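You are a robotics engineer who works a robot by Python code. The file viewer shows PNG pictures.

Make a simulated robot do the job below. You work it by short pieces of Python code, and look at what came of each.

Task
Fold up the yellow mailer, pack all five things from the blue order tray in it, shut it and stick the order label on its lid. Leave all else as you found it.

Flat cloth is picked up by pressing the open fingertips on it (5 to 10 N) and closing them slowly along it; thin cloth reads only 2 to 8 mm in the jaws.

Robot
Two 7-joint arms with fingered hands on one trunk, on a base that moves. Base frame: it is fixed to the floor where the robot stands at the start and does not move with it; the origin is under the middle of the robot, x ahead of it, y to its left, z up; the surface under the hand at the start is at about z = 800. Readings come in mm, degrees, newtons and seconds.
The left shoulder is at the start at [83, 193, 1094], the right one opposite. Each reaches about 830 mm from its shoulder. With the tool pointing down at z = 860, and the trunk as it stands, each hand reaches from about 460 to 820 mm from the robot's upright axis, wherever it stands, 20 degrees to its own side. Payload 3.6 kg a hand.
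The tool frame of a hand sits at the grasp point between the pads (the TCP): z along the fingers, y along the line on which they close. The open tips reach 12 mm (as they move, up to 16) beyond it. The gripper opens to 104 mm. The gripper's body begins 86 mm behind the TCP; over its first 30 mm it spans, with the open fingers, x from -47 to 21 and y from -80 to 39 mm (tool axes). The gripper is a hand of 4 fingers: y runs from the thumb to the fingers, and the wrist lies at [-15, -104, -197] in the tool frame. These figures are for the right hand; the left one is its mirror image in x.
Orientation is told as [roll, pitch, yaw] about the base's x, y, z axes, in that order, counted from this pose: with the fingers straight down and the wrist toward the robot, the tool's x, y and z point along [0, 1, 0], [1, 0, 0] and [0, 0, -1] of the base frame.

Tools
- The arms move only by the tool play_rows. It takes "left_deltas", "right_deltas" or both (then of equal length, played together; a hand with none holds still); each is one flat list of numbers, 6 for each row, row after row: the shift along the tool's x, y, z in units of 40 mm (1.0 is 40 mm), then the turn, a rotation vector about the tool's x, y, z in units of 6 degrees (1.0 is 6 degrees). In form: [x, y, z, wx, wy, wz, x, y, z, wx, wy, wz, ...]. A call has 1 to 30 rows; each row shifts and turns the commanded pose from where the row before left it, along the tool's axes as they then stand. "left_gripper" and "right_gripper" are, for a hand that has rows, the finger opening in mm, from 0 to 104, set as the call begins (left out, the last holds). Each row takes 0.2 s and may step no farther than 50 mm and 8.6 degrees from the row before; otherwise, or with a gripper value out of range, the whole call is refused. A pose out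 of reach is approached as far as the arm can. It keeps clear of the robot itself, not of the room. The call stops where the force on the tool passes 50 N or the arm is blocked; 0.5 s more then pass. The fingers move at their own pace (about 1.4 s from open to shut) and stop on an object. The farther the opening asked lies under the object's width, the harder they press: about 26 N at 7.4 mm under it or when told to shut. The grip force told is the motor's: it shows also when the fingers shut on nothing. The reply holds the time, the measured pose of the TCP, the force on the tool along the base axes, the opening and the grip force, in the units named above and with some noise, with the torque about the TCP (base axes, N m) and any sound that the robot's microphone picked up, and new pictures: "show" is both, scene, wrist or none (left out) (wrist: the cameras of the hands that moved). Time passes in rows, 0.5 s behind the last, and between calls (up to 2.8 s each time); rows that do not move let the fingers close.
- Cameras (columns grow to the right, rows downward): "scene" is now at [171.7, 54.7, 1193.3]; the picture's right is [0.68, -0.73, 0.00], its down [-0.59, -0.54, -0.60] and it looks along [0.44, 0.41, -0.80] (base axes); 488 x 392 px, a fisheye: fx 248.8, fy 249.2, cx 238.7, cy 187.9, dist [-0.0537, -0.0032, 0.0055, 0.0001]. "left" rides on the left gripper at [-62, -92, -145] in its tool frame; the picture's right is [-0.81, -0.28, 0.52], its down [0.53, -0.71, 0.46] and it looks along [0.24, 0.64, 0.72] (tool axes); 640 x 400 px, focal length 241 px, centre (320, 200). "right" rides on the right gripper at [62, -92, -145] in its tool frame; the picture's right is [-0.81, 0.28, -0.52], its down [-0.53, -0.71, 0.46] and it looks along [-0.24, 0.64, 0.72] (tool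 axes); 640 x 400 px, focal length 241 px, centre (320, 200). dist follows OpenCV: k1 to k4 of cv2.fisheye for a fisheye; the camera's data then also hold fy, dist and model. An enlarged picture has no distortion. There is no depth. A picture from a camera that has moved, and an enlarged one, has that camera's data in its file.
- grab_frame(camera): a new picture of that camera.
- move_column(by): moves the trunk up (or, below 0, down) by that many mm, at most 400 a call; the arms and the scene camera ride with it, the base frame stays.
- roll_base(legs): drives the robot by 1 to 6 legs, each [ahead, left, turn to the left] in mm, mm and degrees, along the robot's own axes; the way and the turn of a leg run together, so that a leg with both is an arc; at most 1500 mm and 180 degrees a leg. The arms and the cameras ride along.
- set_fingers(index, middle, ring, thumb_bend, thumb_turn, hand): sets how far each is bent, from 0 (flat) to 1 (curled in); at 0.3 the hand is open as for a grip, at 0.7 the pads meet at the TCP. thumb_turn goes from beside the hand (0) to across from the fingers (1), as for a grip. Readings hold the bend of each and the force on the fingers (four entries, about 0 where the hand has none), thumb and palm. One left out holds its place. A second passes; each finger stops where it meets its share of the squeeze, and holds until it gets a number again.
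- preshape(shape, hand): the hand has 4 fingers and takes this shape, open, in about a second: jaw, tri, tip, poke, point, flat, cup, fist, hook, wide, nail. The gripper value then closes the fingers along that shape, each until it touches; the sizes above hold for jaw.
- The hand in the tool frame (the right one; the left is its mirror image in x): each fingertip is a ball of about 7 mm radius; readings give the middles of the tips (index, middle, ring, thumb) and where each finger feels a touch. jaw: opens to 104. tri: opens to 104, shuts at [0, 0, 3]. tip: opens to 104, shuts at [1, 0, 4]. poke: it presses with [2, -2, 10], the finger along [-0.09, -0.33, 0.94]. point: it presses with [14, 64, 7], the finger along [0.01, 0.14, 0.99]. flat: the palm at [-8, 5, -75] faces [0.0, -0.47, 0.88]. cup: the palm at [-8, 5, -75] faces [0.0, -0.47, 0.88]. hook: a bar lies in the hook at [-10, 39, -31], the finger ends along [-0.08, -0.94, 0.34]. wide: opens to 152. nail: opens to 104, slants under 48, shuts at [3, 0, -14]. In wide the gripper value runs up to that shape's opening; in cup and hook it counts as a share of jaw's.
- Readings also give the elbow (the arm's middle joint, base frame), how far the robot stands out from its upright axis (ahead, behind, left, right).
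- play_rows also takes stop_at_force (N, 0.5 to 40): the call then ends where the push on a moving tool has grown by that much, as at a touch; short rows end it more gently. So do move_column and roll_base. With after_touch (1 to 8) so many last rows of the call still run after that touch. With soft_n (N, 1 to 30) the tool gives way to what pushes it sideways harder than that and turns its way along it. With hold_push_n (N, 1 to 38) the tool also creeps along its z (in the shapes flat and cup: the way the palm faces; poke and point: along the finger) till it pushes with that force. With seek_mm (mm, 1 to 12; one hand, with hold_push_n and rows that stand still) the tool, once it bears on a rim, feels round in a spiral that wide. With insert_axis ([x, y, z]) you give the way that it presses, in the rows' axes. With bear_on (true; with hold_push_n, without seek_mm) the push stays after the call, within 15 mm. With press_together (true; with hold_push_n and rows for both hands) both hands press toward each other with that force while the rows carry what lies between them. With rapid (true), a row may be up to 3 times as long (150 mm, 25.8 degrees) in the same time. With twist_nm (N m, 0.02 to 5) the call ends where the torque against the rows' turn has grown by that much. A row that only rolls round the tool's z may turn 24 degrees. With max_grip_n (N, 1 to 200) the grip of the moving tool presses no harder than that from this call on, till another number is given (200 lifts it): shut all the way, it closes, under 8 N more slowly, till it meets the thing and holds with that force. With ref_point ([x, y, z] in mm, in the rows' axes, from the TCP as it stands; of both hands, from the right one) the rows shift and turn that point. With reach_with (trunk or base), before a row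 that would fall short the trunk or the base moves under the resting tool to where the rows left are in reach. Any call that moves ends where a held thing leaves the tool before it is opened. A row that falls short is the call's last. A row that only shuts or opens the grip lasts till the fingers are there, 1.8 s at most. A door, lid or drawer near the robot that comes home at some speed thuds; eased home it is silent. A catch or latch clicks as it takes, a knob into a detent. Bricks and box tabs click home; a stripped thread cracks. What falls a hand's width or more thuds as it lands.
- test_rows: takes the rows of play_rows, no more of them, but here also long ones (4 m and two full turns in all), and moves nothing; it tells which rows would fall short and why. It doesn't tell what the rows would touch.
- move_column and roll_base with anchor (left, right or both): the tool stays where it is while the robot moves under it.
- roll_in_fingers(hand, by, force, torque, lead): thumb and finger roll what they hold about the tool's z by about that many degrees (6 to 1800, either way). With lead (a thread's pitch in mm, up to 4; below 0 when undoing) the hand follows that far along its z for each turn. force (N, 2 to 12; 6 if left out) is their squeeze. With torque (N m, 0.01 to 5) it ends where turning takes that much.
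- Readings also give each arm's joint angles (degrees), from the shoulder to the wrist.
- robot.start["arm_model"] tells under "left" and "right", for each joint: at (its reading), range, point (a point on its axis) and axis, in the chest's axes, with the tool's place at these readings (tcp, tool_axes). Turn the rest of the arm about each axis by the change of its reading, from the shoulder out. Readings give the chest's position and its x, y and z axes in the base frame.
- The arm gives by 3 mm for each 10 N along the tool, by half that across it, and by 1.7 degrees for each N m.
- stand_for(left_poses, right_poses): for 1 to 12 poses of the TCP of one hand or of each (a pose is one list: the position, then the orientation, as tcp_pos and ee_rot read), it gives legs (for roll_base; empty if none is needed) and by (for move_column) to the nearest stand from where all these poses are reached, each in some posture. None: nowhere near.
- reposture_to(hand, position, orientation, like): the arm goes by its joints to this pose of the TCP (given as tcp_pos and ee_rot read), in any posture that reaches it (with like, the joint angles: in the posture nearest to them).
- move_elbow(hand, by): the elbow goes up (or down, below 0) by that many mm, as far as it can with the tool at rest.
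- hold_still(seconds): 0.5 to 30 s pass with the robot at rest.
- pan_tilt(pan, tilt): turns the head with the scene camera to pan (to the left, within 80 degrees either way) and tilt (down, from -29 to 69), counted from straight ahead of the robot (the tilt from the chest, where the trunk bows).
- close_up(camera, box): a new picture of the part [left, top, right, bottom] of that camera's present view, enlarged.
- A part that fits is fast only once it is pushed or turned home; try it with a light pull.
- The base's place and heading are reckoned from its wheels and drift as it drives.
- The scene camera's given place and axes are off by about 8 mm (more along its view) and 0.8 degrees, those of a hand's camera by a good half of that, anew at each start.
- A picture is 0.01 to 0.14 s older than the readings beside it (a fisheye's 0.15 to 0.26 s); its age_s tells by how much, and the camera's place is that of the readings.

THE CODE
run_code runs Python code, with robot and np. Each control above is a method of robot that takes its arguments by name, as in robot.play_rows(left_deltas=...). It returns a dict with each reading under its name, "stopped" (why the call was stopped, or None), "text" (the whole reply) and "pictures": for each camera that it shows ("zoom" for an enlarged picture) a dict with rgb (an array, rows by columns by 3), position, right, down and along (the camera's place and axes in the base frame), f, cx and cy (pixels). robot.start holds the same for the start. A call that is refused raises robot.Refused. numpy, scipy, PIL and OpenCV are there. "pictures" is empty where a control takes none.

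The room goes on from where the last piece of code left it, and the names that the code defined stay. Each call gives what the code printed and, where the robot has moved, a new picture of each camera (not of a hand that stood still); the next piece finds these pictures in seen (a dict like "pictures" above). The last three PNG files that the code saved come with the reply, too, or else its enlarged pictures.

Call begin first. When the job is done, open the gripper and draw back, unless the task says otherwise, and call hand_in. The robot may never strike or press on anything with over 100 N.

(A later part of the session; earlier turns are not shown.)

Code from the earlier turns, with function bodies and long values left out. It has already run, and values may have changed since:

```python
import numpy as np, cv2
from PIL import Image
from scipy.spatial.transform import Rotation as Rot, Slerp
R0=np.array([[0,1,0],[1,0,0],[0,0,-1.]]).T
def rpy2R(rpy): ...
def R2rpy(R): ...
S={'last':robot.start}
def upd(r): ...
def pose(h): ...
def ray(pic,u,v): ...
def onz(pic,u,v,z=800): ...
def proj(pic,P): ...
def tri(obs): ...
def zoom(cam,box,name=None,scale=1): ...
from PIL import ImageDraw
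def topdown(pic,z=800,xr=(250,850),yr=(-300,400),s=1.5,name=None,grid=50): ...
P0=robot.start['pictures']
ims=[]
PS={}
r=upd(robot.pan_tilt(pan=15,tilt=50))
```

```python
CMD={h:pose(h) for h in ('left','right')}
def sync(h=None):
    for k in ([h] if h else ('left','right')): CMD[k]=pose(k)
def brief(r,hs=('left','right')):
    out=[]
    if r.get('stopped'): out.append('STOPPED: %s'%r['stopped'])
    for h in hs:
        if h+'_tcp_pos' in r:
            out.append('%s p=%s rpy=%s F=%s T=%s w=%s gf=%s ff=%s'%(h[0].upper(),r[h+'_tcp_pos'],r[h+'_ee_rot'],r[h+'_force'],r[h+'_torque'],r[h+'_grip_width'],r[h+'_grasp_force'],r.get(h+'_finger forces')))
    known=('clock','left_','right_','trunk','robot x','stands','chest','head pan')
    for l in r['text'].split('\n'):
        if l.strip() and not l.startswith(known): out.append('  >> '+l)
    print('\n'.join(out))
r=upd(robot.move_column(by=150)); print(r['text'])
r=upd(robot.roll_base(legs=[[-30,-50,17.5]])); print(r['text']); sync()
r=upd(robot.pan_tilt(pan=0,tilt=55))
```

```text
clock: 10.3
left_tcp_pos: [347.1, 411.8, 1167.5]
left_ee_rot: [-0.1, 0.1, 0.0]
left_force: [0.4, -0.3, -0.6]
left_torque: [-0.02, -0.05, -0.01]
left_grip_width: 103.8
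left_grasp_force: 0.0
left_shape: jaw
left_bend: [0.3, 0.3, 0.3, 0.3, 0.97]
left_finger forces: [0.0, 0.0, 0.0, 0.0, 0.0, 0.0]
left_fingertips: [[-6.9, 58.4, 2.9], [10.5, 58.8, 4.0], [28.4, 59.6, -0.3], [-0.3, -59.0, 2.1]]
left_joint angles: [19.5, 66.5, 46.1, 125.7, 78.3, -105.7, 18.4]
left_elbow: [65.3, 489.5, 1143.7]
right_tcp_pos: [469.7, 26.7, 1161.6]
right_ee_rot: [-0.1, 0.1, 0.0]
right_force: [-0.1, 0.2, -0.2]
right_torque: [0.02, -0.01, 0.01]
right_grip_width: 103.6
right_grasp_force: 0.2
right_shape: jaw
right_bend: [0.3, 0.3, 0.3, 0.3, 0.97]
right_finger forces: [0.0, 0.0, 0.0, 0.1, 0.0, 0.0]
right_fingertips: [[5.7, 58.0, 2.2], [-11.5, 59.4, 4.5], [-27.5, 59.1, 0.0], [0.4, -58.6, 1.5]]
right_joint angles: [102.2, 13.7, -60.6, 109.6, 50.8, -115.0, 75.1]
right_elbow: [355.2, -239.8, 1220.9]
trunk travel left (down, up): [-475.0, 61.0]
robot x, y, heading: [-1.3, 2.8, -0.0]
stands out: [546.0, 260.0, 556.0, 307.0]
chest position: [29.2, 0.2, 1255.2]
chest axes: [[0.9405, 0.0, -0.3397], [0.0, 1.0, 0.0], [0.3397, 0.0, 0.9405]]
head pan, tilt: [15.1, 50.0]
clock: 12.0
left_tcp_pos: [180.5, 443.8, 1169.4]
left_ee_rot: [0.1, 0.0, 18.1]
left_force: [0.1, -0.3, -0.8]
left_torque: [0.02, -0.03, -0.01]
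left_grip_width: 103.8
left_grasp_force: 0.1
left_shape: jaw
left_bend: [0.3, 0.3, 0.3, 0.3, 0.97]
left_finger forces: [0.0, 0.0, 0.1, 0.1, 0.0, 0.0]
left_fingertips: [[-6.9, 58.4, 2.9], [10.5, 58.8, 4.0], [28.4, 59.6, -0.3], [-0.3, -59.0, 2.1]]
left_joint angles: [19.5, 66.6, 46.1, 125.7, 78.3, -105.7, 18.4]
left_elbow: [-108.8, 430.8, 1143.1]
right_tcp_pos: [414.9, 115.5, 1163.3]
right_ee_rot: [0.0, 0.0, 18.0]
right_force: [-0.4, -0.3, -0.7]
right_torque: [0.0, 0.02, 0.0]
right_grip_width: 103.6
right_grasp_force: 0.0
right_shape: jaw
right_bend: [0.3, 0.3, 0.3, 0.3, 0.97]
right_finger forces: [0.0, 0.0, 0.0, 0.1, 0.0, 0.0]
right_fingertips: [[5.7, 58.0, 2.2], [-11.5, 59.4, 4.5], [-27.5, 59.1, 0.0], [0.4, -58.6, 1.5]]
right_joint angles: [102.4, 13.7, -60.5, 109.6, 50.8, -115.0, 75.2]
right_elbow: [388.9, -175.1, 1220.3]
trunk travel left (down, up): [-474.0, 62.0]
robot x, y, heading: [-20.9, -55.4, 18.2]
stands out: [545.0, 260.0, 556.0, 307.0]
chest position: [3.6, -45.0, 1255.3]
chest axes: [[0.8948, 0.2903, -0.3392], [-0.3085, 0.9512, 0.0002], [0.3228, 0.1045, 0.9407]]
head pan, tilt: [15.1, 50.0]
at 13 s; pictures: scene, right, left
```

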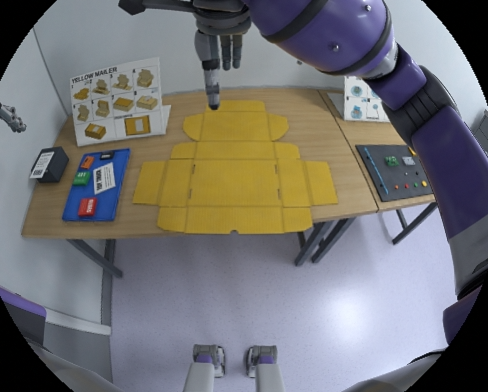

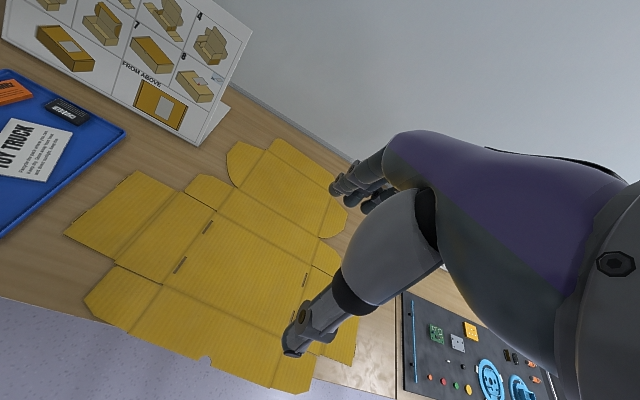

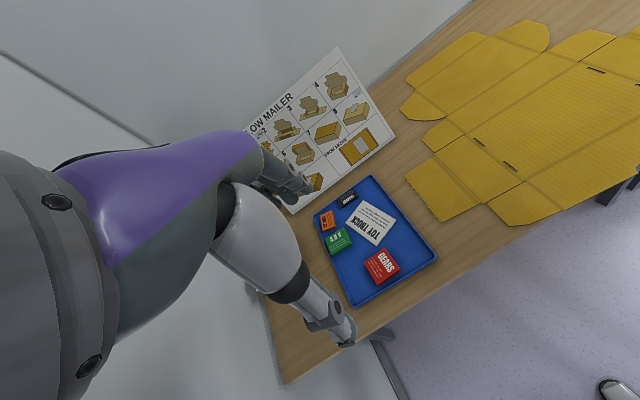

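```python
PSI=18.0; OW=np.array([-21.,-55.,0]); RW=Rot.from_euler('z',PSI,degrees=True).as_matrix()
def toW(p): return (np.asarray(p,float)-OW)@RW
def toB(p): return np.asarray(p,float)@RW.T+OW
def pose(h):
    r=S['last']; return toW(r[h+'_tcp_pos']), RW.T@rpy2R(r[h+'_ee_rot'])
def picW(p):
    q=dict(p); q['position']=toW(p['position'])
    for k in ('right','down','along'): q[k]=RW.T@np.asarray(p[k])
    return q
def force(h): return RW.T@np.array(S['last'][h+'_force'])
def tips(h):
    p,R=pose(h); return p+np.array(S['last'][h+'_fingertips'])@R.T
def brief(r,hs=('left','right')):
    out=[]
    if r.get('stopped'): out.append('STOPPED: %s'%r['stopped'])
    for h in hs:
        if h+'_tcp_pos' in r:
            p,R=pose(h)
            out.append('%s p=%s rpy=%s F=%s T=%s w=%s gf=%s ff=%s q=%s'%(h[0].upper(),p,R2rpy(R),force(h),list(np.round(RW.T@np.array(r[h+'_torque']),2).tolist()),r[h+'_grip_width'],r[h+'_grasp_force'],r.get(h+'_finger forces'),np.round(r[h+'_joint angles']).astype(int)))
    known=('clock','trunk','robot x','stands','chest','head pan')+tuple(h+'_'+k for h in ('left','right') for k in ('tcp_pos','ee_rot','force','torque','grip_width','grasp_force','shape','bend','finger forces','fingertips','joint angles','elbow'))
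    for l in r['text'].split('\n'):
        if l.strip() and not l.startswith(known): out.append('  >> '+l)
    print('\n'.join(out))
sync()
AM=robot.start['arm_model']
def chest():
    r=S['last']; return toW(r['chest position']), RW.T@np.array(r['chest axes']).T
def fk(h,q,ch=None,full=False):
    m=AM[h]; R=np.eye(3); t=np.zeros(3); pts=[];axs=[]
    for i in range(7):
        a=np.array(m['axis'][i]);a=a/np.linalg.norm(a);p=np.array(m['point'][i])
        pts.append(R@p+t); axs.append(R@a)
        Ri=Rot.from_rotvec(a*np.radians(q[i]-m['at'][i])).as_matrix()
        t=t+R@(p-Ri@p); R=R@Ri
    cp,cR=ch or chest()
    P=cp+cR@(R@np.array(m['tcp'])+t); RR=cR@R@np.array(m['tool_axes']).T
    if full: return P,RR,np.array(pts)@cR.T+cp,np.array(axs)@cR.T
    return P,RR
from scipy.optimize import least_squares
def ik(h,P,R,q0=None,ch=None,w=0.02,margin=3):
    rg=np.array(AM[h]['range']); lo=rg[:,0]+margin; hi=rg[:,1]-margin
    q0=np.clip(np.array(S['last'][h+'_joint angles'] if q0 is None else q0,float),lo+.01,hi-.01)
    ch=ch or chest()
    def f(q):
        p,r=fk(h,q,ch); return np.r_[p-P,np.degrees(Rot.from_matrix(r@R.T).as_rotvec())*3,w*(q-q0)]
    s=least_squares(f,q0,bounds=(lo,hi),max_nfev=60)
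    e=f(s.x); return s.x,np.linalg.norm(e[:3]),np.linalg.norm(e[3:6])/3
for h in ('left','right'):
    p,R=fk(h,S['last'][h+'_joint angles']); print(p,R2rpy(R),pose(h)[0],R2rpy(pose(h)[1]))
print(chest())
for h,sg in (('left',1),('right',-1)):
    for x in (380,450,550,650,750):
        for y in (0,150,300):
            q,e,er=ik(h,np.array([x,sg*y,815.]),R0,q0=[20,30,sg*20,80,sg*60,-80,sg*0+20])
            print(h,x,y,q.round(),round(e,1),round(er,1))
```

```text
[ 344.9  413.7 1169.1] [-0.  -0.   0.1] [ 345.9  412.5 1169.3] [0.1 0.  0.1]
[ 467.5   29.3 1164.1] [ 0.  -0.1 -0. ] [ 467.5   27.8 1163.3] [0. 0. 0.]
(array([  26.7,    2. , 1255.3]), array([[ 0.9,  0. ,  0.3],
       [-0. ,  1. , -0. ],
       [-0.3,  0. ,  0.9]]))
left 380 0 [ 18.   2. -38. 114. -22. -81.  36.] 0.0 0.0
left 380 150 [  9.  16. -16. 125.  -2. -75.  23.] 0.0 0.0
left 380 300 [  2.  28.   7. 120.  24. -65.   9.] 0.0 0.0
left 450 0 [ 29.   0. -35. 102. -16. -79.  35.] 0.0 0.0
left 450 150 [ 22.  15. -17. 112.   2. -74.  22.] 0.0 0.0
left 450 300 [ 17.  29.  -0. 108.  24. -66.   9.] 0.0 0.0
left 550 0 [ 45.  -3. -31.  80. -10. -71.  33.] 0.0 0.0
left 550 150 [ 39.  12. -18.  90.   5. -69.  19.] 0.0 0.0
left 550 300 [ 37.  25.  -7.  86.  24. -63.   5.] 0.0 0.0
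left 650 0 [ 66.  -9. -27.  42.  -5. -54.  32.] 0.0 0.0
left 650 150 [ 58.   6. -19.  58.   8. -57.  15.] 0.0 0.0
left 650 300 [ 60.  19. -11.  51.  24. -53.  -4.] 0.0 0.0
left 750 0 [ 83. -11. -56.  11.  21. -28.  40.] 45.0 9.6
left 750 150 [ 83.   1. -48.  11.  34. -28.  16.] 27.8 6.4
left 750 300 [ 81.  12. -17.  11.  29. -28. -12.] 34.1 8.0
right 380 0 [ 14.  -3. -33. 115. -24. -78.  29.] 0.0 0.0
right 380 150 [  9.  18. -17. 125.  -1. -74.  25.] 0.0 0.0
right 380 300 [  1.  37.   2. 120.  25. -61.  18.] 0.0 0.0
right 450 0 [ 24.  -7. -27. 103. -20. -76.  25.] 0.0 0.0
right 450 150 [ 21.  13. -15. 112.   1. -74.  19.] 0.0 0.0
right 450 300 [ 17.  29.   0. 108.  24. -66.   9.] 0.0 0.0
right 550 0 [ 40. -11. -19.  80. -17. -69.  22.] 0.0 0.0
right 550 150 [ 37.   6. -12.  90.   2. -70.  12.] 0.0 0.0
right 550 300 [ 37.  20.  -0.  85.  21. -65.  -2.] 0.0 0.0
right 650 0 [ 64. -13. -16.  43. -13. -54.  25.] 0.0 0.0
right 650 150 [ 57.   0.  -6.  58.   0. -58.   6.] 0.0 0.0
right 650 300 [ 60.  12.   4.  51.  15. -55. -13.] 0.0 0.0
right 750 0 [ 81. -12. -27.  11.  -3. -29.  33.] 44.1 9.4
right 750 150 [ 81.  -2.  -5.  11.  -1. -29.   7.] 27.6 6.4
right 750 300 [ 81.  12. -24.  11.  35. -27. -11.] 34.5 8.1
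at 13 s; pictures: none, as the robot has not moved
```

```python
def Rw(roll=0,pitch=0,yaw=0): return rpy2R([roll,pitch,yaw])
def repost(h,P,R,like=None,quiet=False):
    kw={} if like is None else {'like':[float(a) for a in like]}
    r=upd(robot.reposture_to(hand=h,position=toB(P).tolist(),orientation=R2rpy(RW@R).tolist(),**kw)); CMD[h]=(np.array(P,float),R.copy())
    if r.get('stopped'): sync(h)
    if not quiet: brief(r,(h,))
    return r
def interp(P0_,R0_,way,step=30,astep=7):
    # way: list of (P,R) -> list of poses
    out=[];p,R=P0_,R0_
    for P,Rn in way:
        P=np.array(P,float); Rn=R if Rn is None else Rn
        rv=Rot.from_matrix(R.T@Rn).as_rotvec()
        n=max(1,int(np.ceil(np.linalg.norm(P-p)/step-1e-6)),int(np.ceil(np.degrees(np.linalg.norm(rv))/astep-1e-6)))
        for i in range(1,n+1): out.append((p+(P-p)*i/n,R@Rot.from_rotvec(rv*i/n).as_matrix()))
        p,R=P,Rn
    return out
def rows(start,ps):
    p,R=start;o=[]
    for P,Rn in ps:
        o+=list(R.T@(P-p)/40)+list(np.degrees(Rot.from_matrix(R.T@Rn).as_rotvec())/6); p,R=P,Rn
    return [float(x) for x in o]
def play(L=None,R=None,quiet=False,**kw):
    seq={}
    if L is not None: seq['left']=list(L)
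    if R is not None: seq['right']=list(R)
    n=max(len(v) for v in seq.values())
    for h in seq: seq[h]+= [seq[h][-1]]*(n-len(seq[h]))
    for i in range(0,n,30):
        a={h+'_deltas':rows(CMD[h],seq[h][i:i+30]) for h in seq}
        r=upd(robot.play_rows(**a,**kw))
        for h in seq: CMD[h]=seq[h][i:i+30][-1]
        if r.get('stopped') or 'short' in r['text'] or kw.get('hold_push_n') or kw.get('soft_n'):
            for h in seq: sync(h)
            if r.get('stopped') or 'short' in r['text']: break
    if not quiet: brief(r,tuple(seq))
    return r
def go(h,P=None,R=None,step=30,astep=7,grip=None,way=None,**kw):
    if way is None: way=[(CMD[h][0] if P is None else P,R)]
    ps=interp(*CMD[h],way,step,astep)
    if grip is not None: kw[h+'_gripper']=grip
    return play(**{'L' if h=='left' else 'R':ps},**kw)
def rel(h,d,**kw): return go(h,CMD[h][0]+np.array(d,float),**kw)
for h,sg in (('right',-1),('left',1)):
    P=np.array([430,sg*260,1020.])
    q,e,er=ik(h,P,R0,q0=[20,25,0,115,10,-80,10]); print(q,e,er)
    repost(h,P,R0,like=q)
```

```text
[  36.7   26.7    5.6  132.9   29.  -110.5   14.9] 0.0049943941759700095 0.0016812796823040214
R p=[ 429.4 -260.1 1019. ] rpy=[-0.1 -0.1  0.1] F=[-0.1  0.3 -0.6] T=[0.01, -0.0, 0.0] w=103.6 gf=0.0 ff=[0.1, 0.0, 0.1, 0.0, 0.0, 0.0] q=[ 38  52  -9 133  44 -94  38]
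[  37.1   26.2    5.   133.2   28.3 -111.    15.2] 0.005068289446792429 0.0017032199999774346
L p=[ 429.9  258.7 1019.2] rpy=[0.1 0.2 0.2] F=[-1.4 -0.3 -0.3] T=[0.0, 0.0, -0.01] w=103.8 gf=0.0 ff=[0.1, 0.0, 0.0, 0.0, 0.0, 0.0] q=[ 39  52 -10 133  43 -96  38]
at 18 s; pictures: scene, right, left
```

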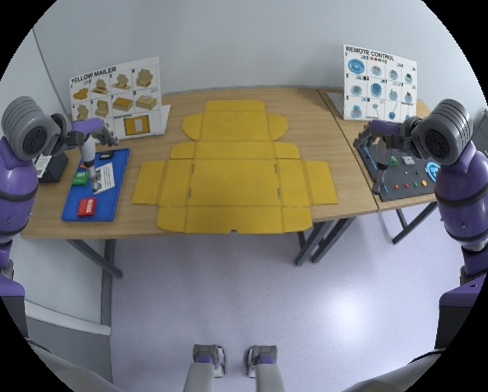

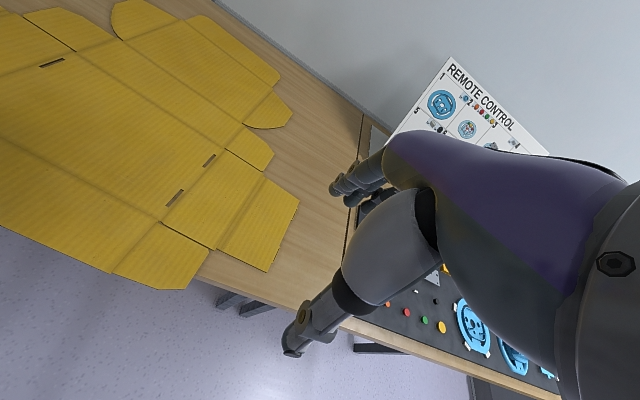

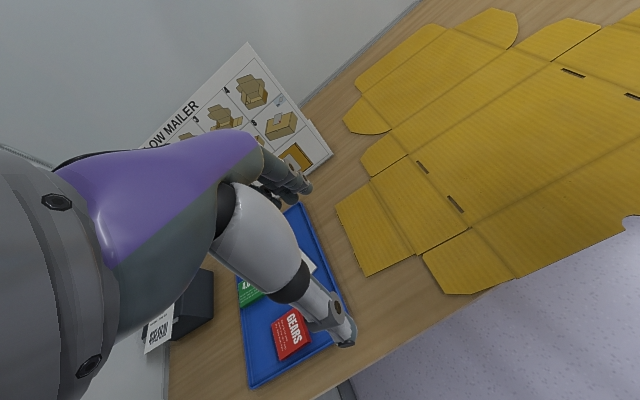

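```python
VIEWS=[]
def grab(cam):
    r=robot.grab_frame(camera=cam); p=picW(r['pictures'][cam]); p['cam']=cam; return p
def take(cams=('left','right','scene')):
    upd(robot.hold_still(seconds=0.5))
    for c in cams: VIEWS.append(grab(c))
take()
for (x,y,z,ro,pi,ya) in [(430,200,920,0,0,0),(520,220,940,0,10,-30),(420,150,940,15,20,25),(560,180,980,-15,0,-50),(430,260,960,20,-10,10),(380,120,1000,0,15,30)]:
    L=interp(*CMD['left'],[([x,y,z],Rw(-ro,pi,ya))]); Rr=interp(*CMD['right'],[([x,-y,z],Rw(ro,pi,-ya))])
    r=play(L,Rr,quiet=True); brief(r)
    take(('left','right'))
L=interp(*CMD['left'],[([400,300,1020],R0)]); Rr=interp(*CMD['right'],[([400,-300,1020],R0)]); r=play(L,Rr)
for p,t in [(-25,55),(25,55),(0,35),(0,65),(30,40),(0,50)]:
    upd(robot.pan_tilt(pan=p,tilt=t)); take(('scene',))
print(len(VIEWS))
ims=[np.array(topdown(v,z=802,xr=(300,950),yr=(-450,550),s=0.45,grid=0)) for v in VIEWS]
while len(ims)%4: ims.append(ims[0]*0)
Image.fromarray(np.vstack([np.hstack(ims[i:i+4]) for i in range(0,len(ims),4)])).save('a.png')
```

```text
L p=[429.6 200.  920.8] rpy=[0.1 0.2 0.2] F=[-0.8  0.2 -0.2] T=[0.01, -0.03, 0.0] w=103.8 gf=0.1 ff=[0.1, 0.0, 0.1, 0.0, 0.0, 0.1] q=[ 32  42 -24 130  23 -87  41]
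R p=[ 429.4 -199.5  919.6] rpy=[-0.2  0.  -0. ] F=[-1.2  0.3 -0.6] T=[0.01, -0.0, -0.01] w=103.7 gf=0.0 ff=[0.0, 0.1, 0.0, 0.0, 0.1, 0.0] q=[ 32  42 -23 130  23 -86  41]
  >> left joints allow a turn about the tool's z of: [230.0, -40.0]
  >> right joints allow a turn about the tool's z of: [40.0, -230.0]
L p=[518.5 220.1 939.3] rpy=[ -0.1  10.1 -30.1] F=[0.5 0.7 0.3] T=[0.04, 0.01, 0.03] w=103.8 gf=0.1 ff=[0.1, 0.0, 0.0, 0.0, 0.0, 0.1] q=[ 57  40 -29  98  53 -84   0]
R p=[ 520.7 -219.4  940.3] rpy=[ 0. 10. 30.] F=[0.7 0.3 1. ] T=[0.03, -0.03, 0.01] w=103.7 gf=0.0 ff=[0.0, 0.1, 0.0, 0.0, 0.1, 0.0] q=[ 57  40 -29  98  53 -84  -1]
  >> left joints allow a turn about the tool's z of: [100.0, -70.0]
  >> right joints allow a turn about the tool's z of: [70.0, -100.0]
L p=[420.5 149.9 939.9] rpy=[-15.4  20.   25.3] F=[ 0.5  0.  -0.2] T=[-0.02, 0.05, -0.02] w=103.8 gf=0.0 ff=[0.0, 0.1, 0.0, 0.0, 0.0, 0.0] q=[  41   33  -23  125   35 -105   72]
R p=[ 420.9 -149.5  940.2] rpy=[ 15.3  19.9 -25.4] F=[-0.6  0.1 -0.1] T=[0.01, 0.03, -0.01] w=103.7 gf=0.0 ff=[0.0, 0.0, 0.0, 0.0, 0.1, 0.0] q=[  40   32  -21  125   34 -106   70]
  >> left joints allow a turn about the tool's z of: [240.0, -90.0]
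  >> right joints allow a turn about the tool's z of: [90.0, -240.0]
L p=[560.  179.9 980.8] rpy=[ 15.4   0.  -50. ] F=[-0.2 -1.3  0.1] T=[0.02, 0.02, 0.0] w=103.8 gf=0.1 ff=[0.1, 0.0, 0.0, 0.0, 0.0, 0.0] q=[ 63  41 -37 101  53 -72 -17]
R p=[ 560.4 -180.9  979.8] rpy=[-14.8   0.3  50.2] F=[-0.4  0.9  0. ] T=[-0.01, 0.01, -0.03] w=103.7 gf=0.2 ff=[0.0, 0.0, 0.0, 0.0, 0.0, 0.1] q=[ 62  40 -35 101  54 -73 -19]
  >> left joints allow a turn about the tool's z of: [160.0, -160.0]
  >> right joints allow a turn about the tool's z of: [170.0, -160.0]
L p=[428.7 259.  959.2] rpy=[-20.1 -10.1   9.9] F=[0.3 0.5 0.8] T=[0.03, 0.01, 0.0] w=103.8 gf=0.1 ff=[0.0, 0.1, 0.0, 0.0, 0.1, 0.0] q=[  6  52   4 132  36 -58  49]
R p=[ 430.6 -260.1  961.2] rpy=[ 20.2 -10.1 -10.2] F=[-0.9  0.6  0.1] T=[-0.02, -0.0, -0.01] w=103.7 gf=0.0 ff=[0.0, 0.1, 0.1, 0.0, 0.1, 0.0] q=[  6  49   6 132  37 -60  46]
  >> left joints allow a turn about the tool's z of: [30.0, -60.0]
  >> right joints allow a turn about the tool's z of: [60.0, -30.0]
L p=[380.8 119.5 999.4] rpy=[ 0.2 14.4 30.3] F=[-0.1  0.6  0.2] T=[0.0, -0.02, -0.01] w=103.8 gf=0.1 ff=[0.1, 0.1, 0.0, 0.0, 0.0, 0.1] q=[  81   41  -66  132   54 -116  106]
R p=[ 380.8 -121.6 1000. ] rpy=[ -0.1  14.8 -29.8] F=[-0.   0.2  0.7] T=[0.01, 0.01, 0.03] w=103.7 gf=0.0 ff=[0.0, 0.1, 0.0, 0.0, 0.1, 0.1] q=[  81   42  -65  132   54 -115  105]
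  >> left joints allow a turn about the tool's z of: [270.0, -100.0]
  >> right joints allow a turn about the tool's z of: [70.0, -270.0]
L p=[ 400.4  299.  1020.1] rpy=[0.  0.2 0.1] F=[-0.2  0.1 -0.4] T=[-0.02, 0.01, 0.0] w=103.8 gf=0.0 ff=[0.1, 0.0, 0.1, 0.0, 0.1, 0.0] q=[ 80  89 -67 136  55 -62  56]
R p=[ 401.2 -300.2 1021.8] rpy=[0. 0. 0.] F=[-0.1  0.  -0.3] T=[-0.01, -0.02, 0.0] w=103.7 gf=0.1 ff=[0.0, 0.0, 0.0, 0.0, 0.0, 0.0] q=[ 80  90 -67 136  55 -61  55]
  >> left joints allow a turn about the tool's z of: [220.0, -110.0]
  >> right joints allow a turn about the tool's z of: [110.0, -220.0]
21
at 47 s; pictures: scene, right, left, a.png
```

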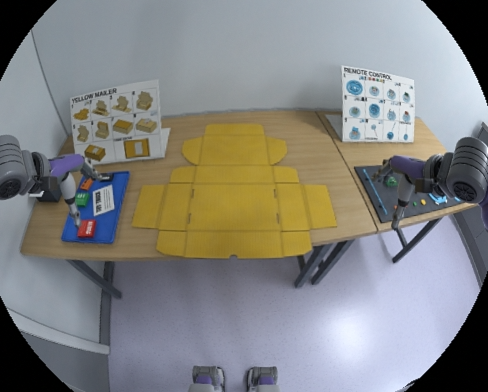

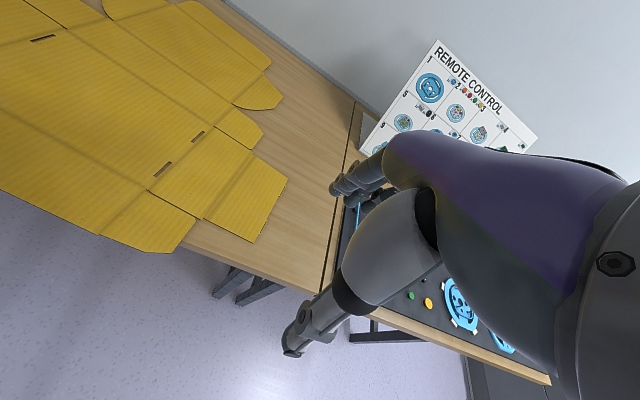

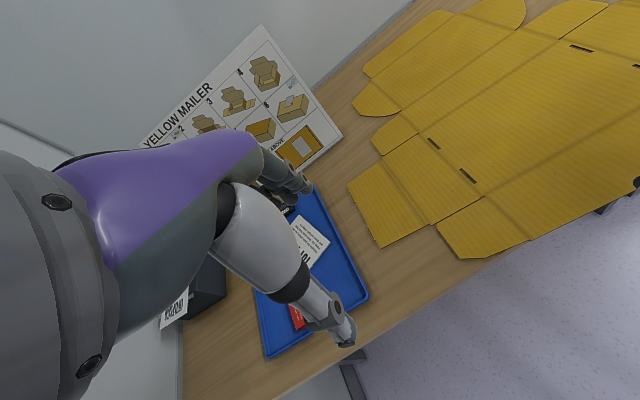

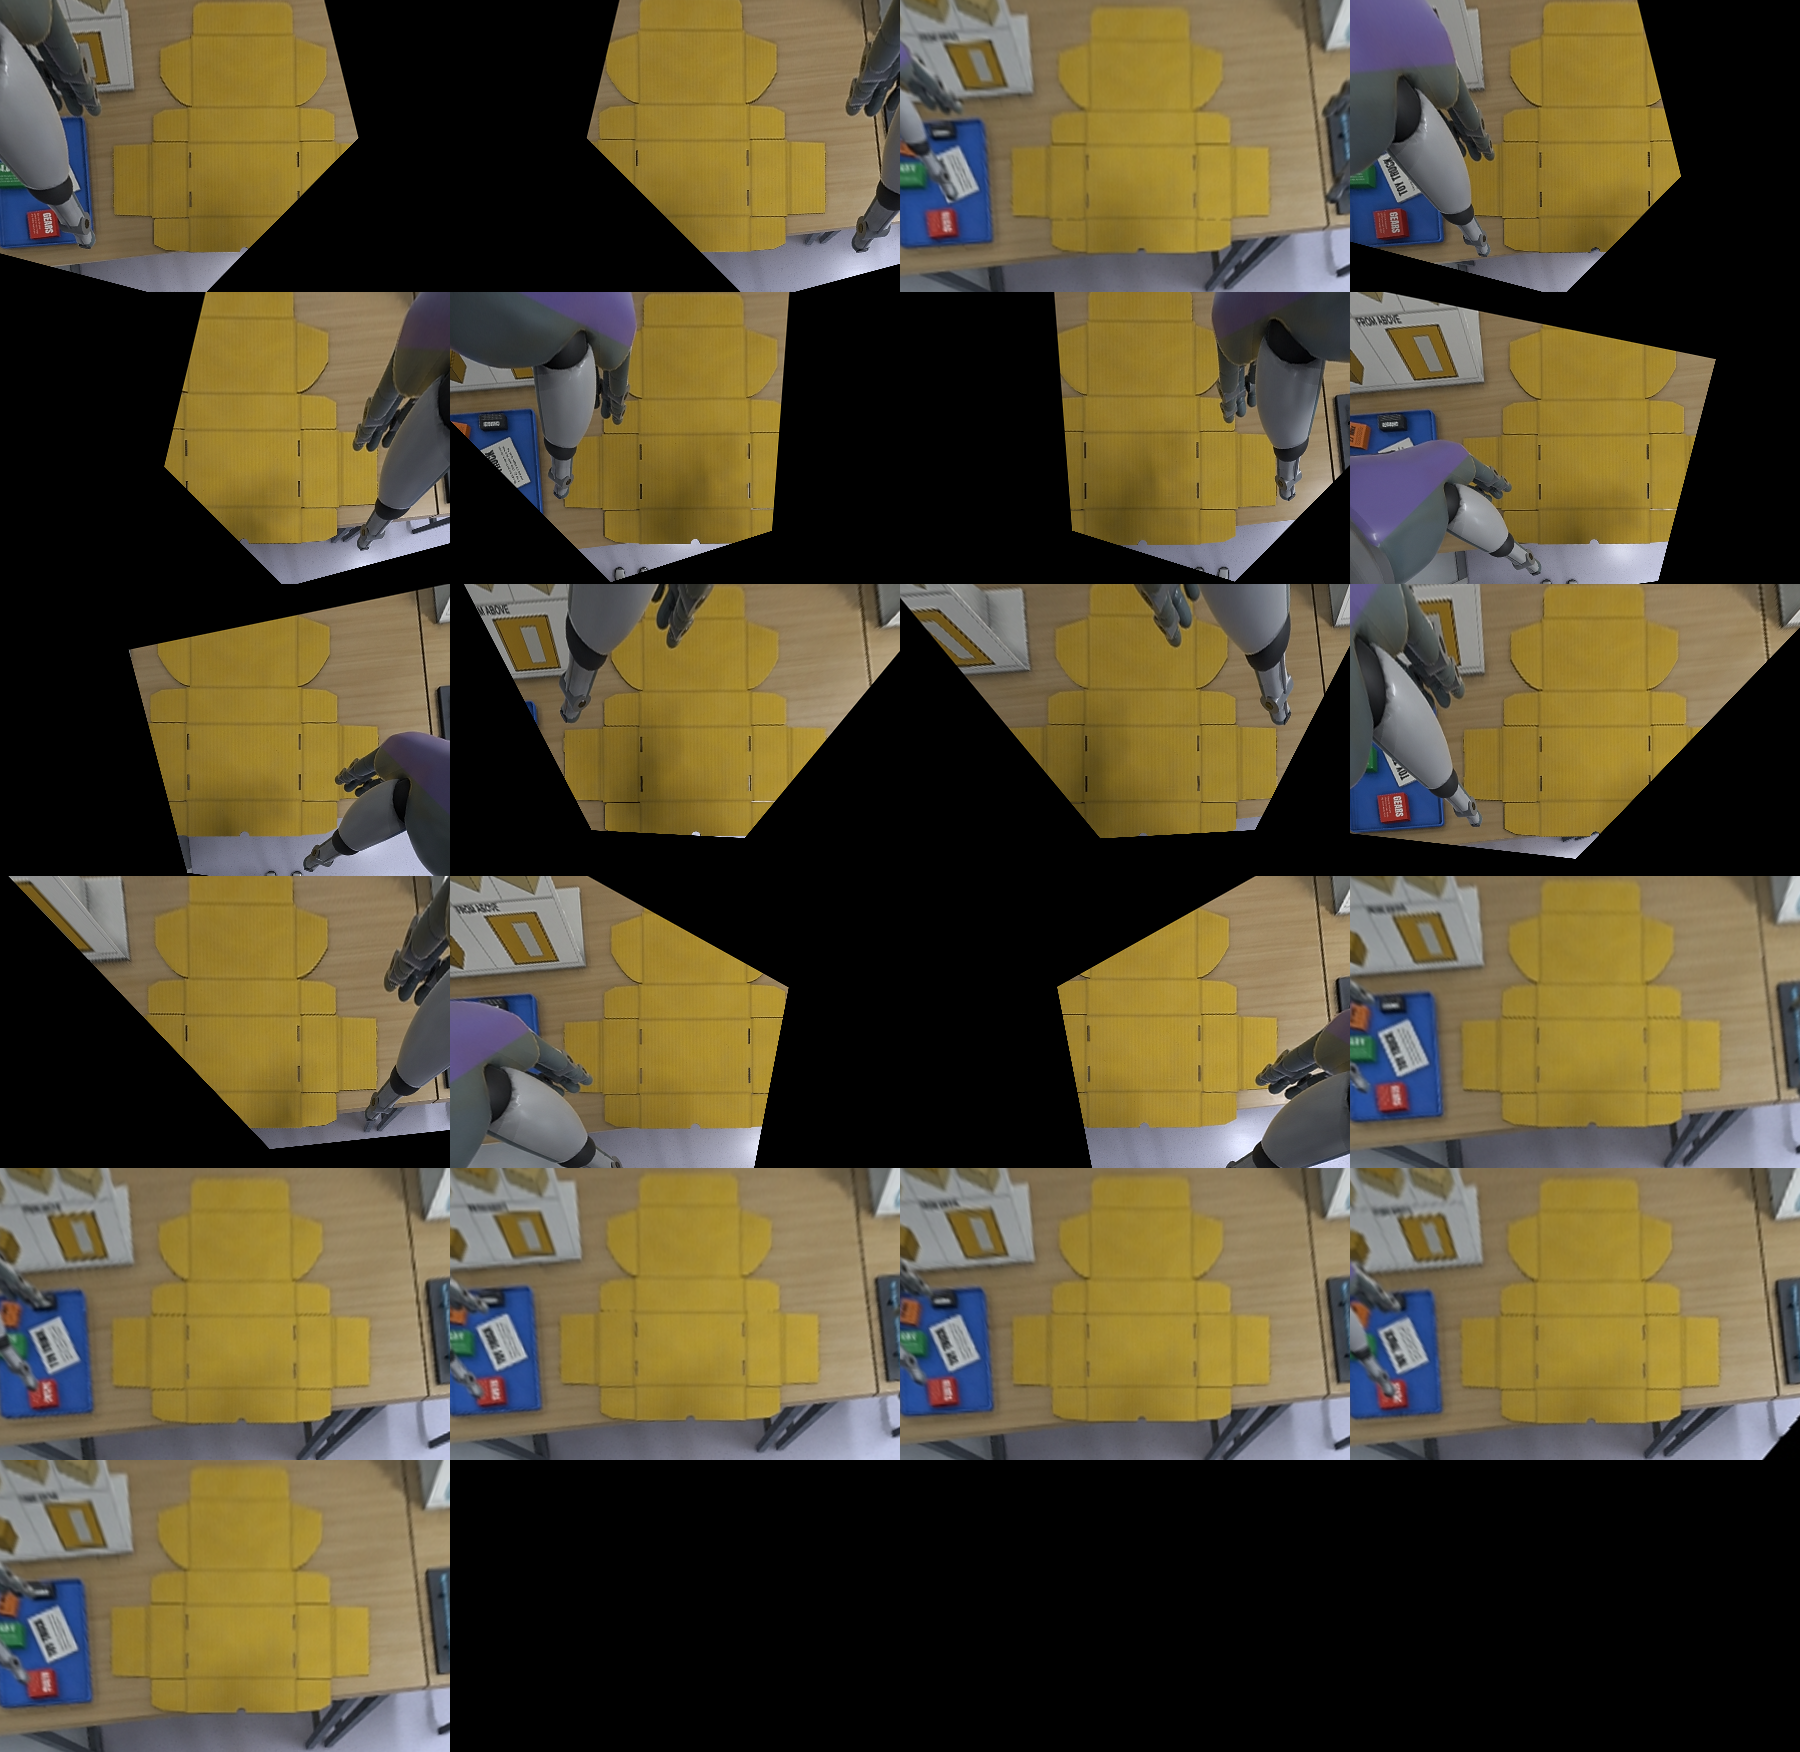

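```python
topdown(VIEWS[0],z=802,xr=(370,970),yr=(-330,330),s=2,name='a.png')
topdown(VIEWS[1],z=802,xr=(370,970),yr=(-330,330),s=2,name='b.png')
print(toW(S['last']['left_elbow']),toW(S['last']['right_elbow']))
```

```text
[  80.2  506.3 1241.5] [  75.4 -504.5 1242.5]
at 47 s; pictures: a.png, b.png
```

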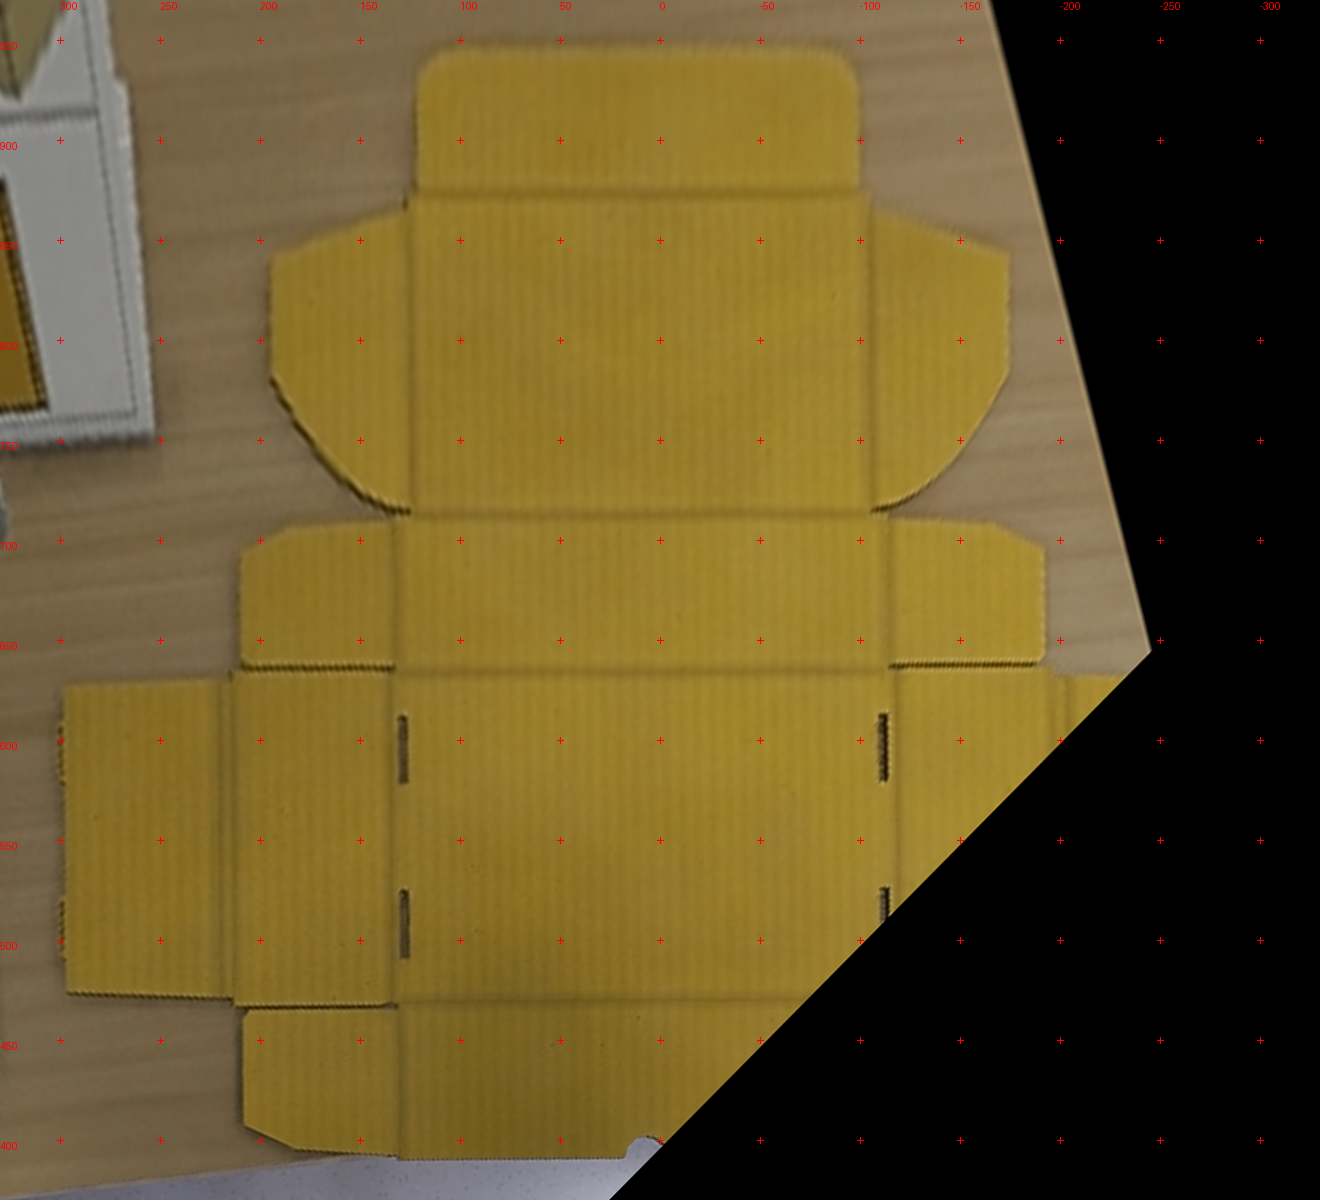

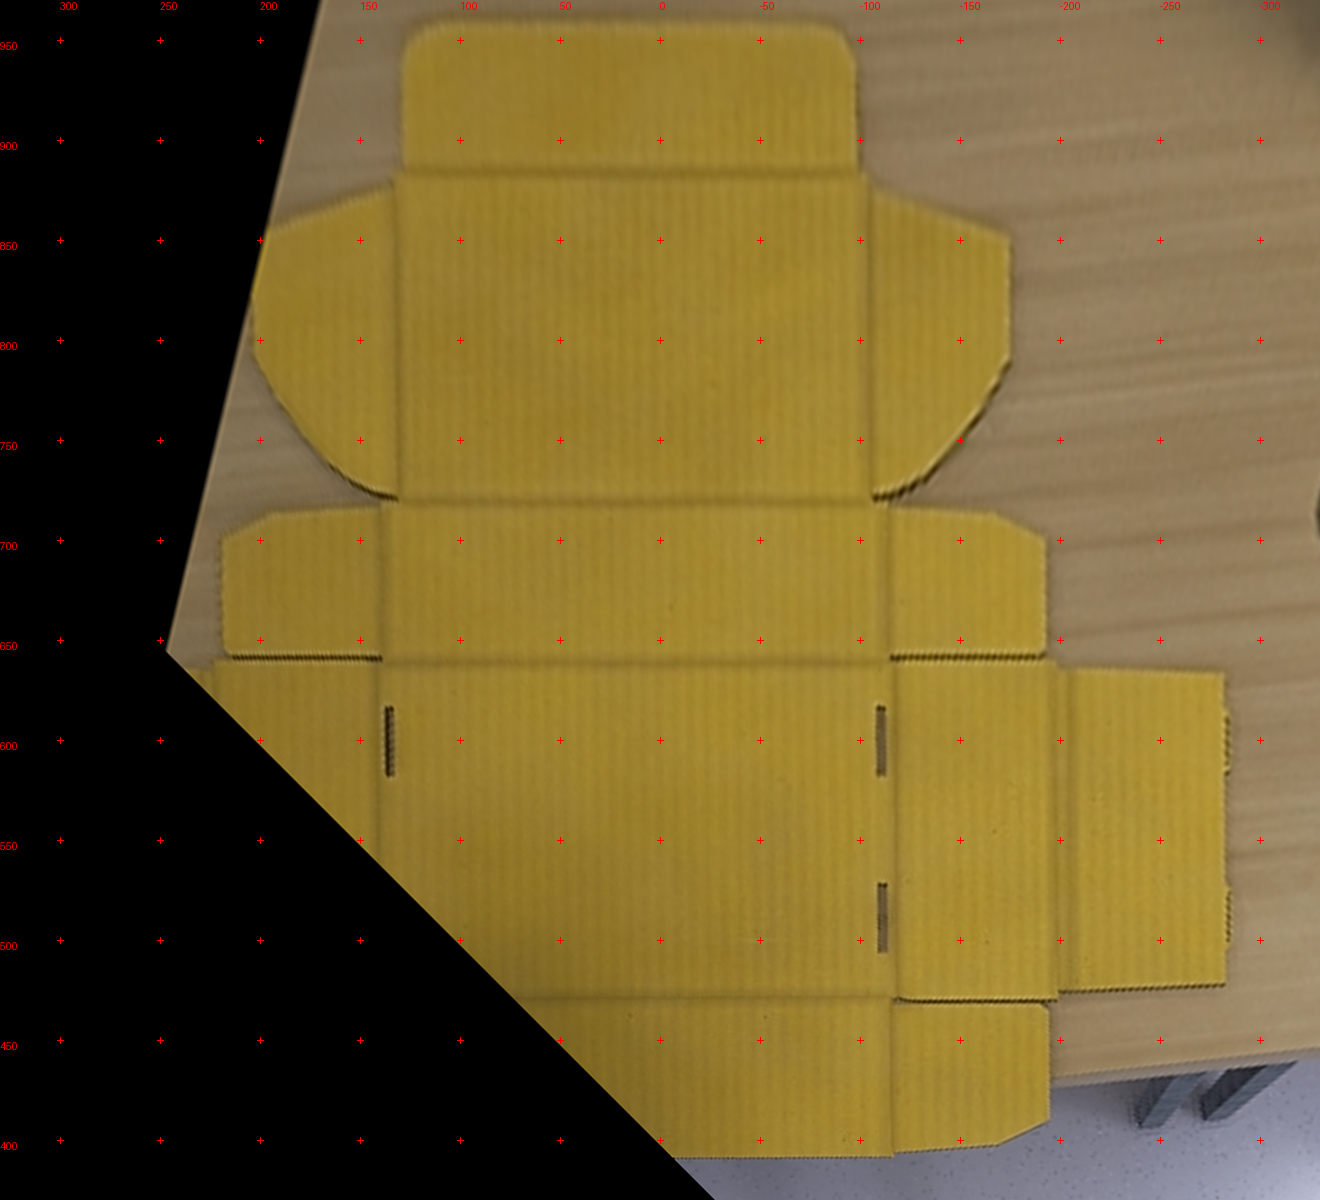

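```python
def px2w(u,v): return (970-v/2,330-u/2)
F0={'sL1':(403,748),'sL2':(404,924),'iL1':(65,687),'iL2':(67,993),'eLf':(244,1126),'eLb':(242,548),'dL':(272,255),'tL':(425,60),'nL':(400,513),'dL2':(272,378)}
F1={'sR1':(881,740),'sR2':(882,917),'iR1':(1224,672),'iR2':(1226,985),'eRf':(1049,1120),'eRb':(1046,540),'dR':(1010,238),'tR':(848,33),'nR':(880,498),'dR2':(1010,360)}
def patch(pic,c,half,z=802,s=2):
    n=int(half*s); g=np.arange(-n,n+1)/s
    X,Y=np.meshgrid(c[0]-g,c[1]-g,indexing='ij')
    P=np.c_[X.ravel(),Y.ravel(),np.full(X.size,z)]
    uv=proj(pic,P).astype(np.float32); H,W=pic['rgb'].shape[:2]
    ok=(uv[:,0]>0).all() and (uv[:,1]>0).all() and (uv[:,0]<W-1).all() and (uv[:,1]<H-1).all()
    im=cv2.remap(pic['rgb'],uv[:,0].reshape(X.shape),uv[:,1].reshape(X.shape),cv2.INTER_LINEAR).astype(np.float32)
    y=np.clip(((im[...,0]+im[...,1])/2-im[...,2])/(im.sum(-1)/3+25),0.3,0.9)
    return cv2.GaussianBlur(y,(0,0),1.5),ok
OBS=[];names=[];X0=[]
for ref,F in ((0,F0),(1,F1)):
    for k,uv in F.items():
        c=px2w(*uv); hf=24 if k[0] in 'stn' else 16
        T,ok=patch(VIEWS[ref],c,hf); names.append(k); X0.append([*c,802])
        for i,v in enumerate(VIEWS):
            Sx,ok=patch(v,c,hf+16)
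            _,ok=patch(v,c,hf+3)
            if not ok: continue
            m=cv2.matchTemplate(Sx,T,cv2.TM_CCOEFF_NORMED); a,b=np.unravel_index(m.argmax(),m.shape)
            if m.max()<0.8 or min(a,b)==0 or max(a,b)==m.shape[0]-1: continue
            da=(m[a-1,b]-m[a+1,b])/(2*(m[a-1,b]-2*m[a,b]+m[a+1,b])); db=(m[a,b-1]-m[a,b+1])/(2*(m[a,b-1]-2*m[a,b]+m[a,b+1]))
            P=[c[0]-(a+da-32)/2,c[1]-(b+db-32)/2,802]
            OBS.append((i,len(names)-1,*proj(v,P)[0]))
print(len(OBS))
CAL={c:np.zeros(6) for c in ('left','right','scene')}
def corr(p,c=None):
    c=CAL[p['cam']] if c is None else c
    M=np.c_[p['right'],p['down'],p['along']]; q=dict(p)
    q['position']=p['position']+M@c[:3]; M2=M@Rot.from_rotvec(np.radians(c[3:])).as_matrix()
    q['right'],q['down'],q['along']=M2.T; return q
cams=['left','right','scene'];X0=np.array(X0);nv=len(VIEWS)
OB=np.array(OBS)
def res(x):
    C={c:x[6*i:6*i+6] for i,c in enumerate(cams)}; X=x[18:18+X0.size].reshape(-1,3); D=x[18+X0.size:].reshape(-1,6); o=[]
    for i,v in enumerate(VIEWS):
        m=OB[:,0]==i
        if m.any(): o.append(((proj(corr(v,C[v['cam']]+D[i]),X[OB[m,1].astype(int)])-OB[m,2:])/0.4).ravel())
    o.append(x[:18]/np.tile([5,5,5,.6,.6,.6],3)); o.append((D/np.array([.4,.4,.4,.07,.07,.07])).ravel())
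    return np.concatenate(o)
s=least_squares(res,np.r_[np.zeros(18),X0.ravel(),np.zeros(nv*6)],loss='soft_l1',max_nfev=40)
print(np.median(np.abs(s.fun[:2*len(OB)]))*0.4)
for i,c in enumerate(cams): print(c,np.round(s.x[6*i:6*i+6],2).tolist())
X=s.x[18:18+X0.size].reshape(-1,3)
for j,k in enumerate(names): print(k,X[j],int((OB[:,1]==j).sum()))
```

```text
280
0.09678636463032575
left [2.36, 0.93, 1.1, 0.08, -0.04, -0.09]
right [-4.25, 0.33, 6.85, -0.22, 0.15, -0.5]
scene [8.81, -1.46, -5.18, 0.13, 0.05, -0.36]
sL1 [594.5 126.5 801.7] 20
sL2 [506.8 126.  801.8] 18
iL1 [624.4 294.8 801.8] 12
iL2 [472.2 293.1 802.2] 10
eLf [406.2 205.5 801. ] 12
eLb [692.9 206.8 802.4] 17
dL [838.8 191.9 802.7] 12
tL [936.6 115.7 802.6] 11
nL [712.4 127.9 800.9] 19
dL2 [780.7 191.9 800.8] 14
sR1 [ 596.  -112.7  801.5] 20
sR2 [ 509.6 -113.2  800.7] 18
iR1 [ 629.  -280.3  803.7] 13
iR2 [ 477.6 -282.8  800.8] 11
eRf [ 410.  -195.6  802.8] 13
eRb [ 694.1 -193.4  802. ] 15
dR [ 840.4 -175.2  802.6] 9
tR [938.4 -96.2 802.9] 8
nR [ 715.  -111.7  801.1] 16
dR2 [ 783.6 -175.6  801.7] 12
at 47 s; pictures: none, as the robot has not moved
```

```python
for i,c in enumerate(cams): CAL[c]=s.x[6*i:6*i+6].copy()
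def grab(cam):
    r=robot.grab_frame(camera=cam); p=picW(r['pictures'][cam]); p['cam']=cam; return corr(p)
def zoom(cam,box,name=None,scale=1):
    r=robot.close_up(camera=cam,box=[int(b) for b in box]); p=picW(r['pictures']['zoom']); p['cam']=cam; p=corr(p)
    if name:
        im=Image.fromarray(p['rgb'])
        if scale!=1: im=im.resize((int(im.width*scale),int(im.height*scale)),Image.LANCZOS)
        im.save(name)
    return p
def zoomat(cam,P,half,name=None,scale=1):
    # half in px of the raw picture
    p=grab(cam); u,v=proj(p,P)[0]; H,W=p['rgb'].shape[:2]
    u=np.clip(u,half,W-half); v=np.clip(v,half,H-half)
    return zoom(cam,[u-half,v-half,u+half,v+half],name,scale)
z=zoomat('left',[550,200,802],120); print(z['rgb'].shape,z['f'])
topdown(z,z=802,xr=(380,730),yr=(60,310),s=4,name='a.png',grid=10)
z=zoomat('right',[550,-190,802],120)
topdown(z,z=802,xr=(380,730),yr=(-300,-50),s=4,name='b.png',grid=10)
z=zoomat('scene',[800,0,802],65)
topdown(z,z=802,xr=(680,970),yr=(-200,220),s=3,name='c.png',grid=10)
```

```text
(400, 640, 3) 401.4
at 47 s; pictures: a.png, b.png, c.png
```

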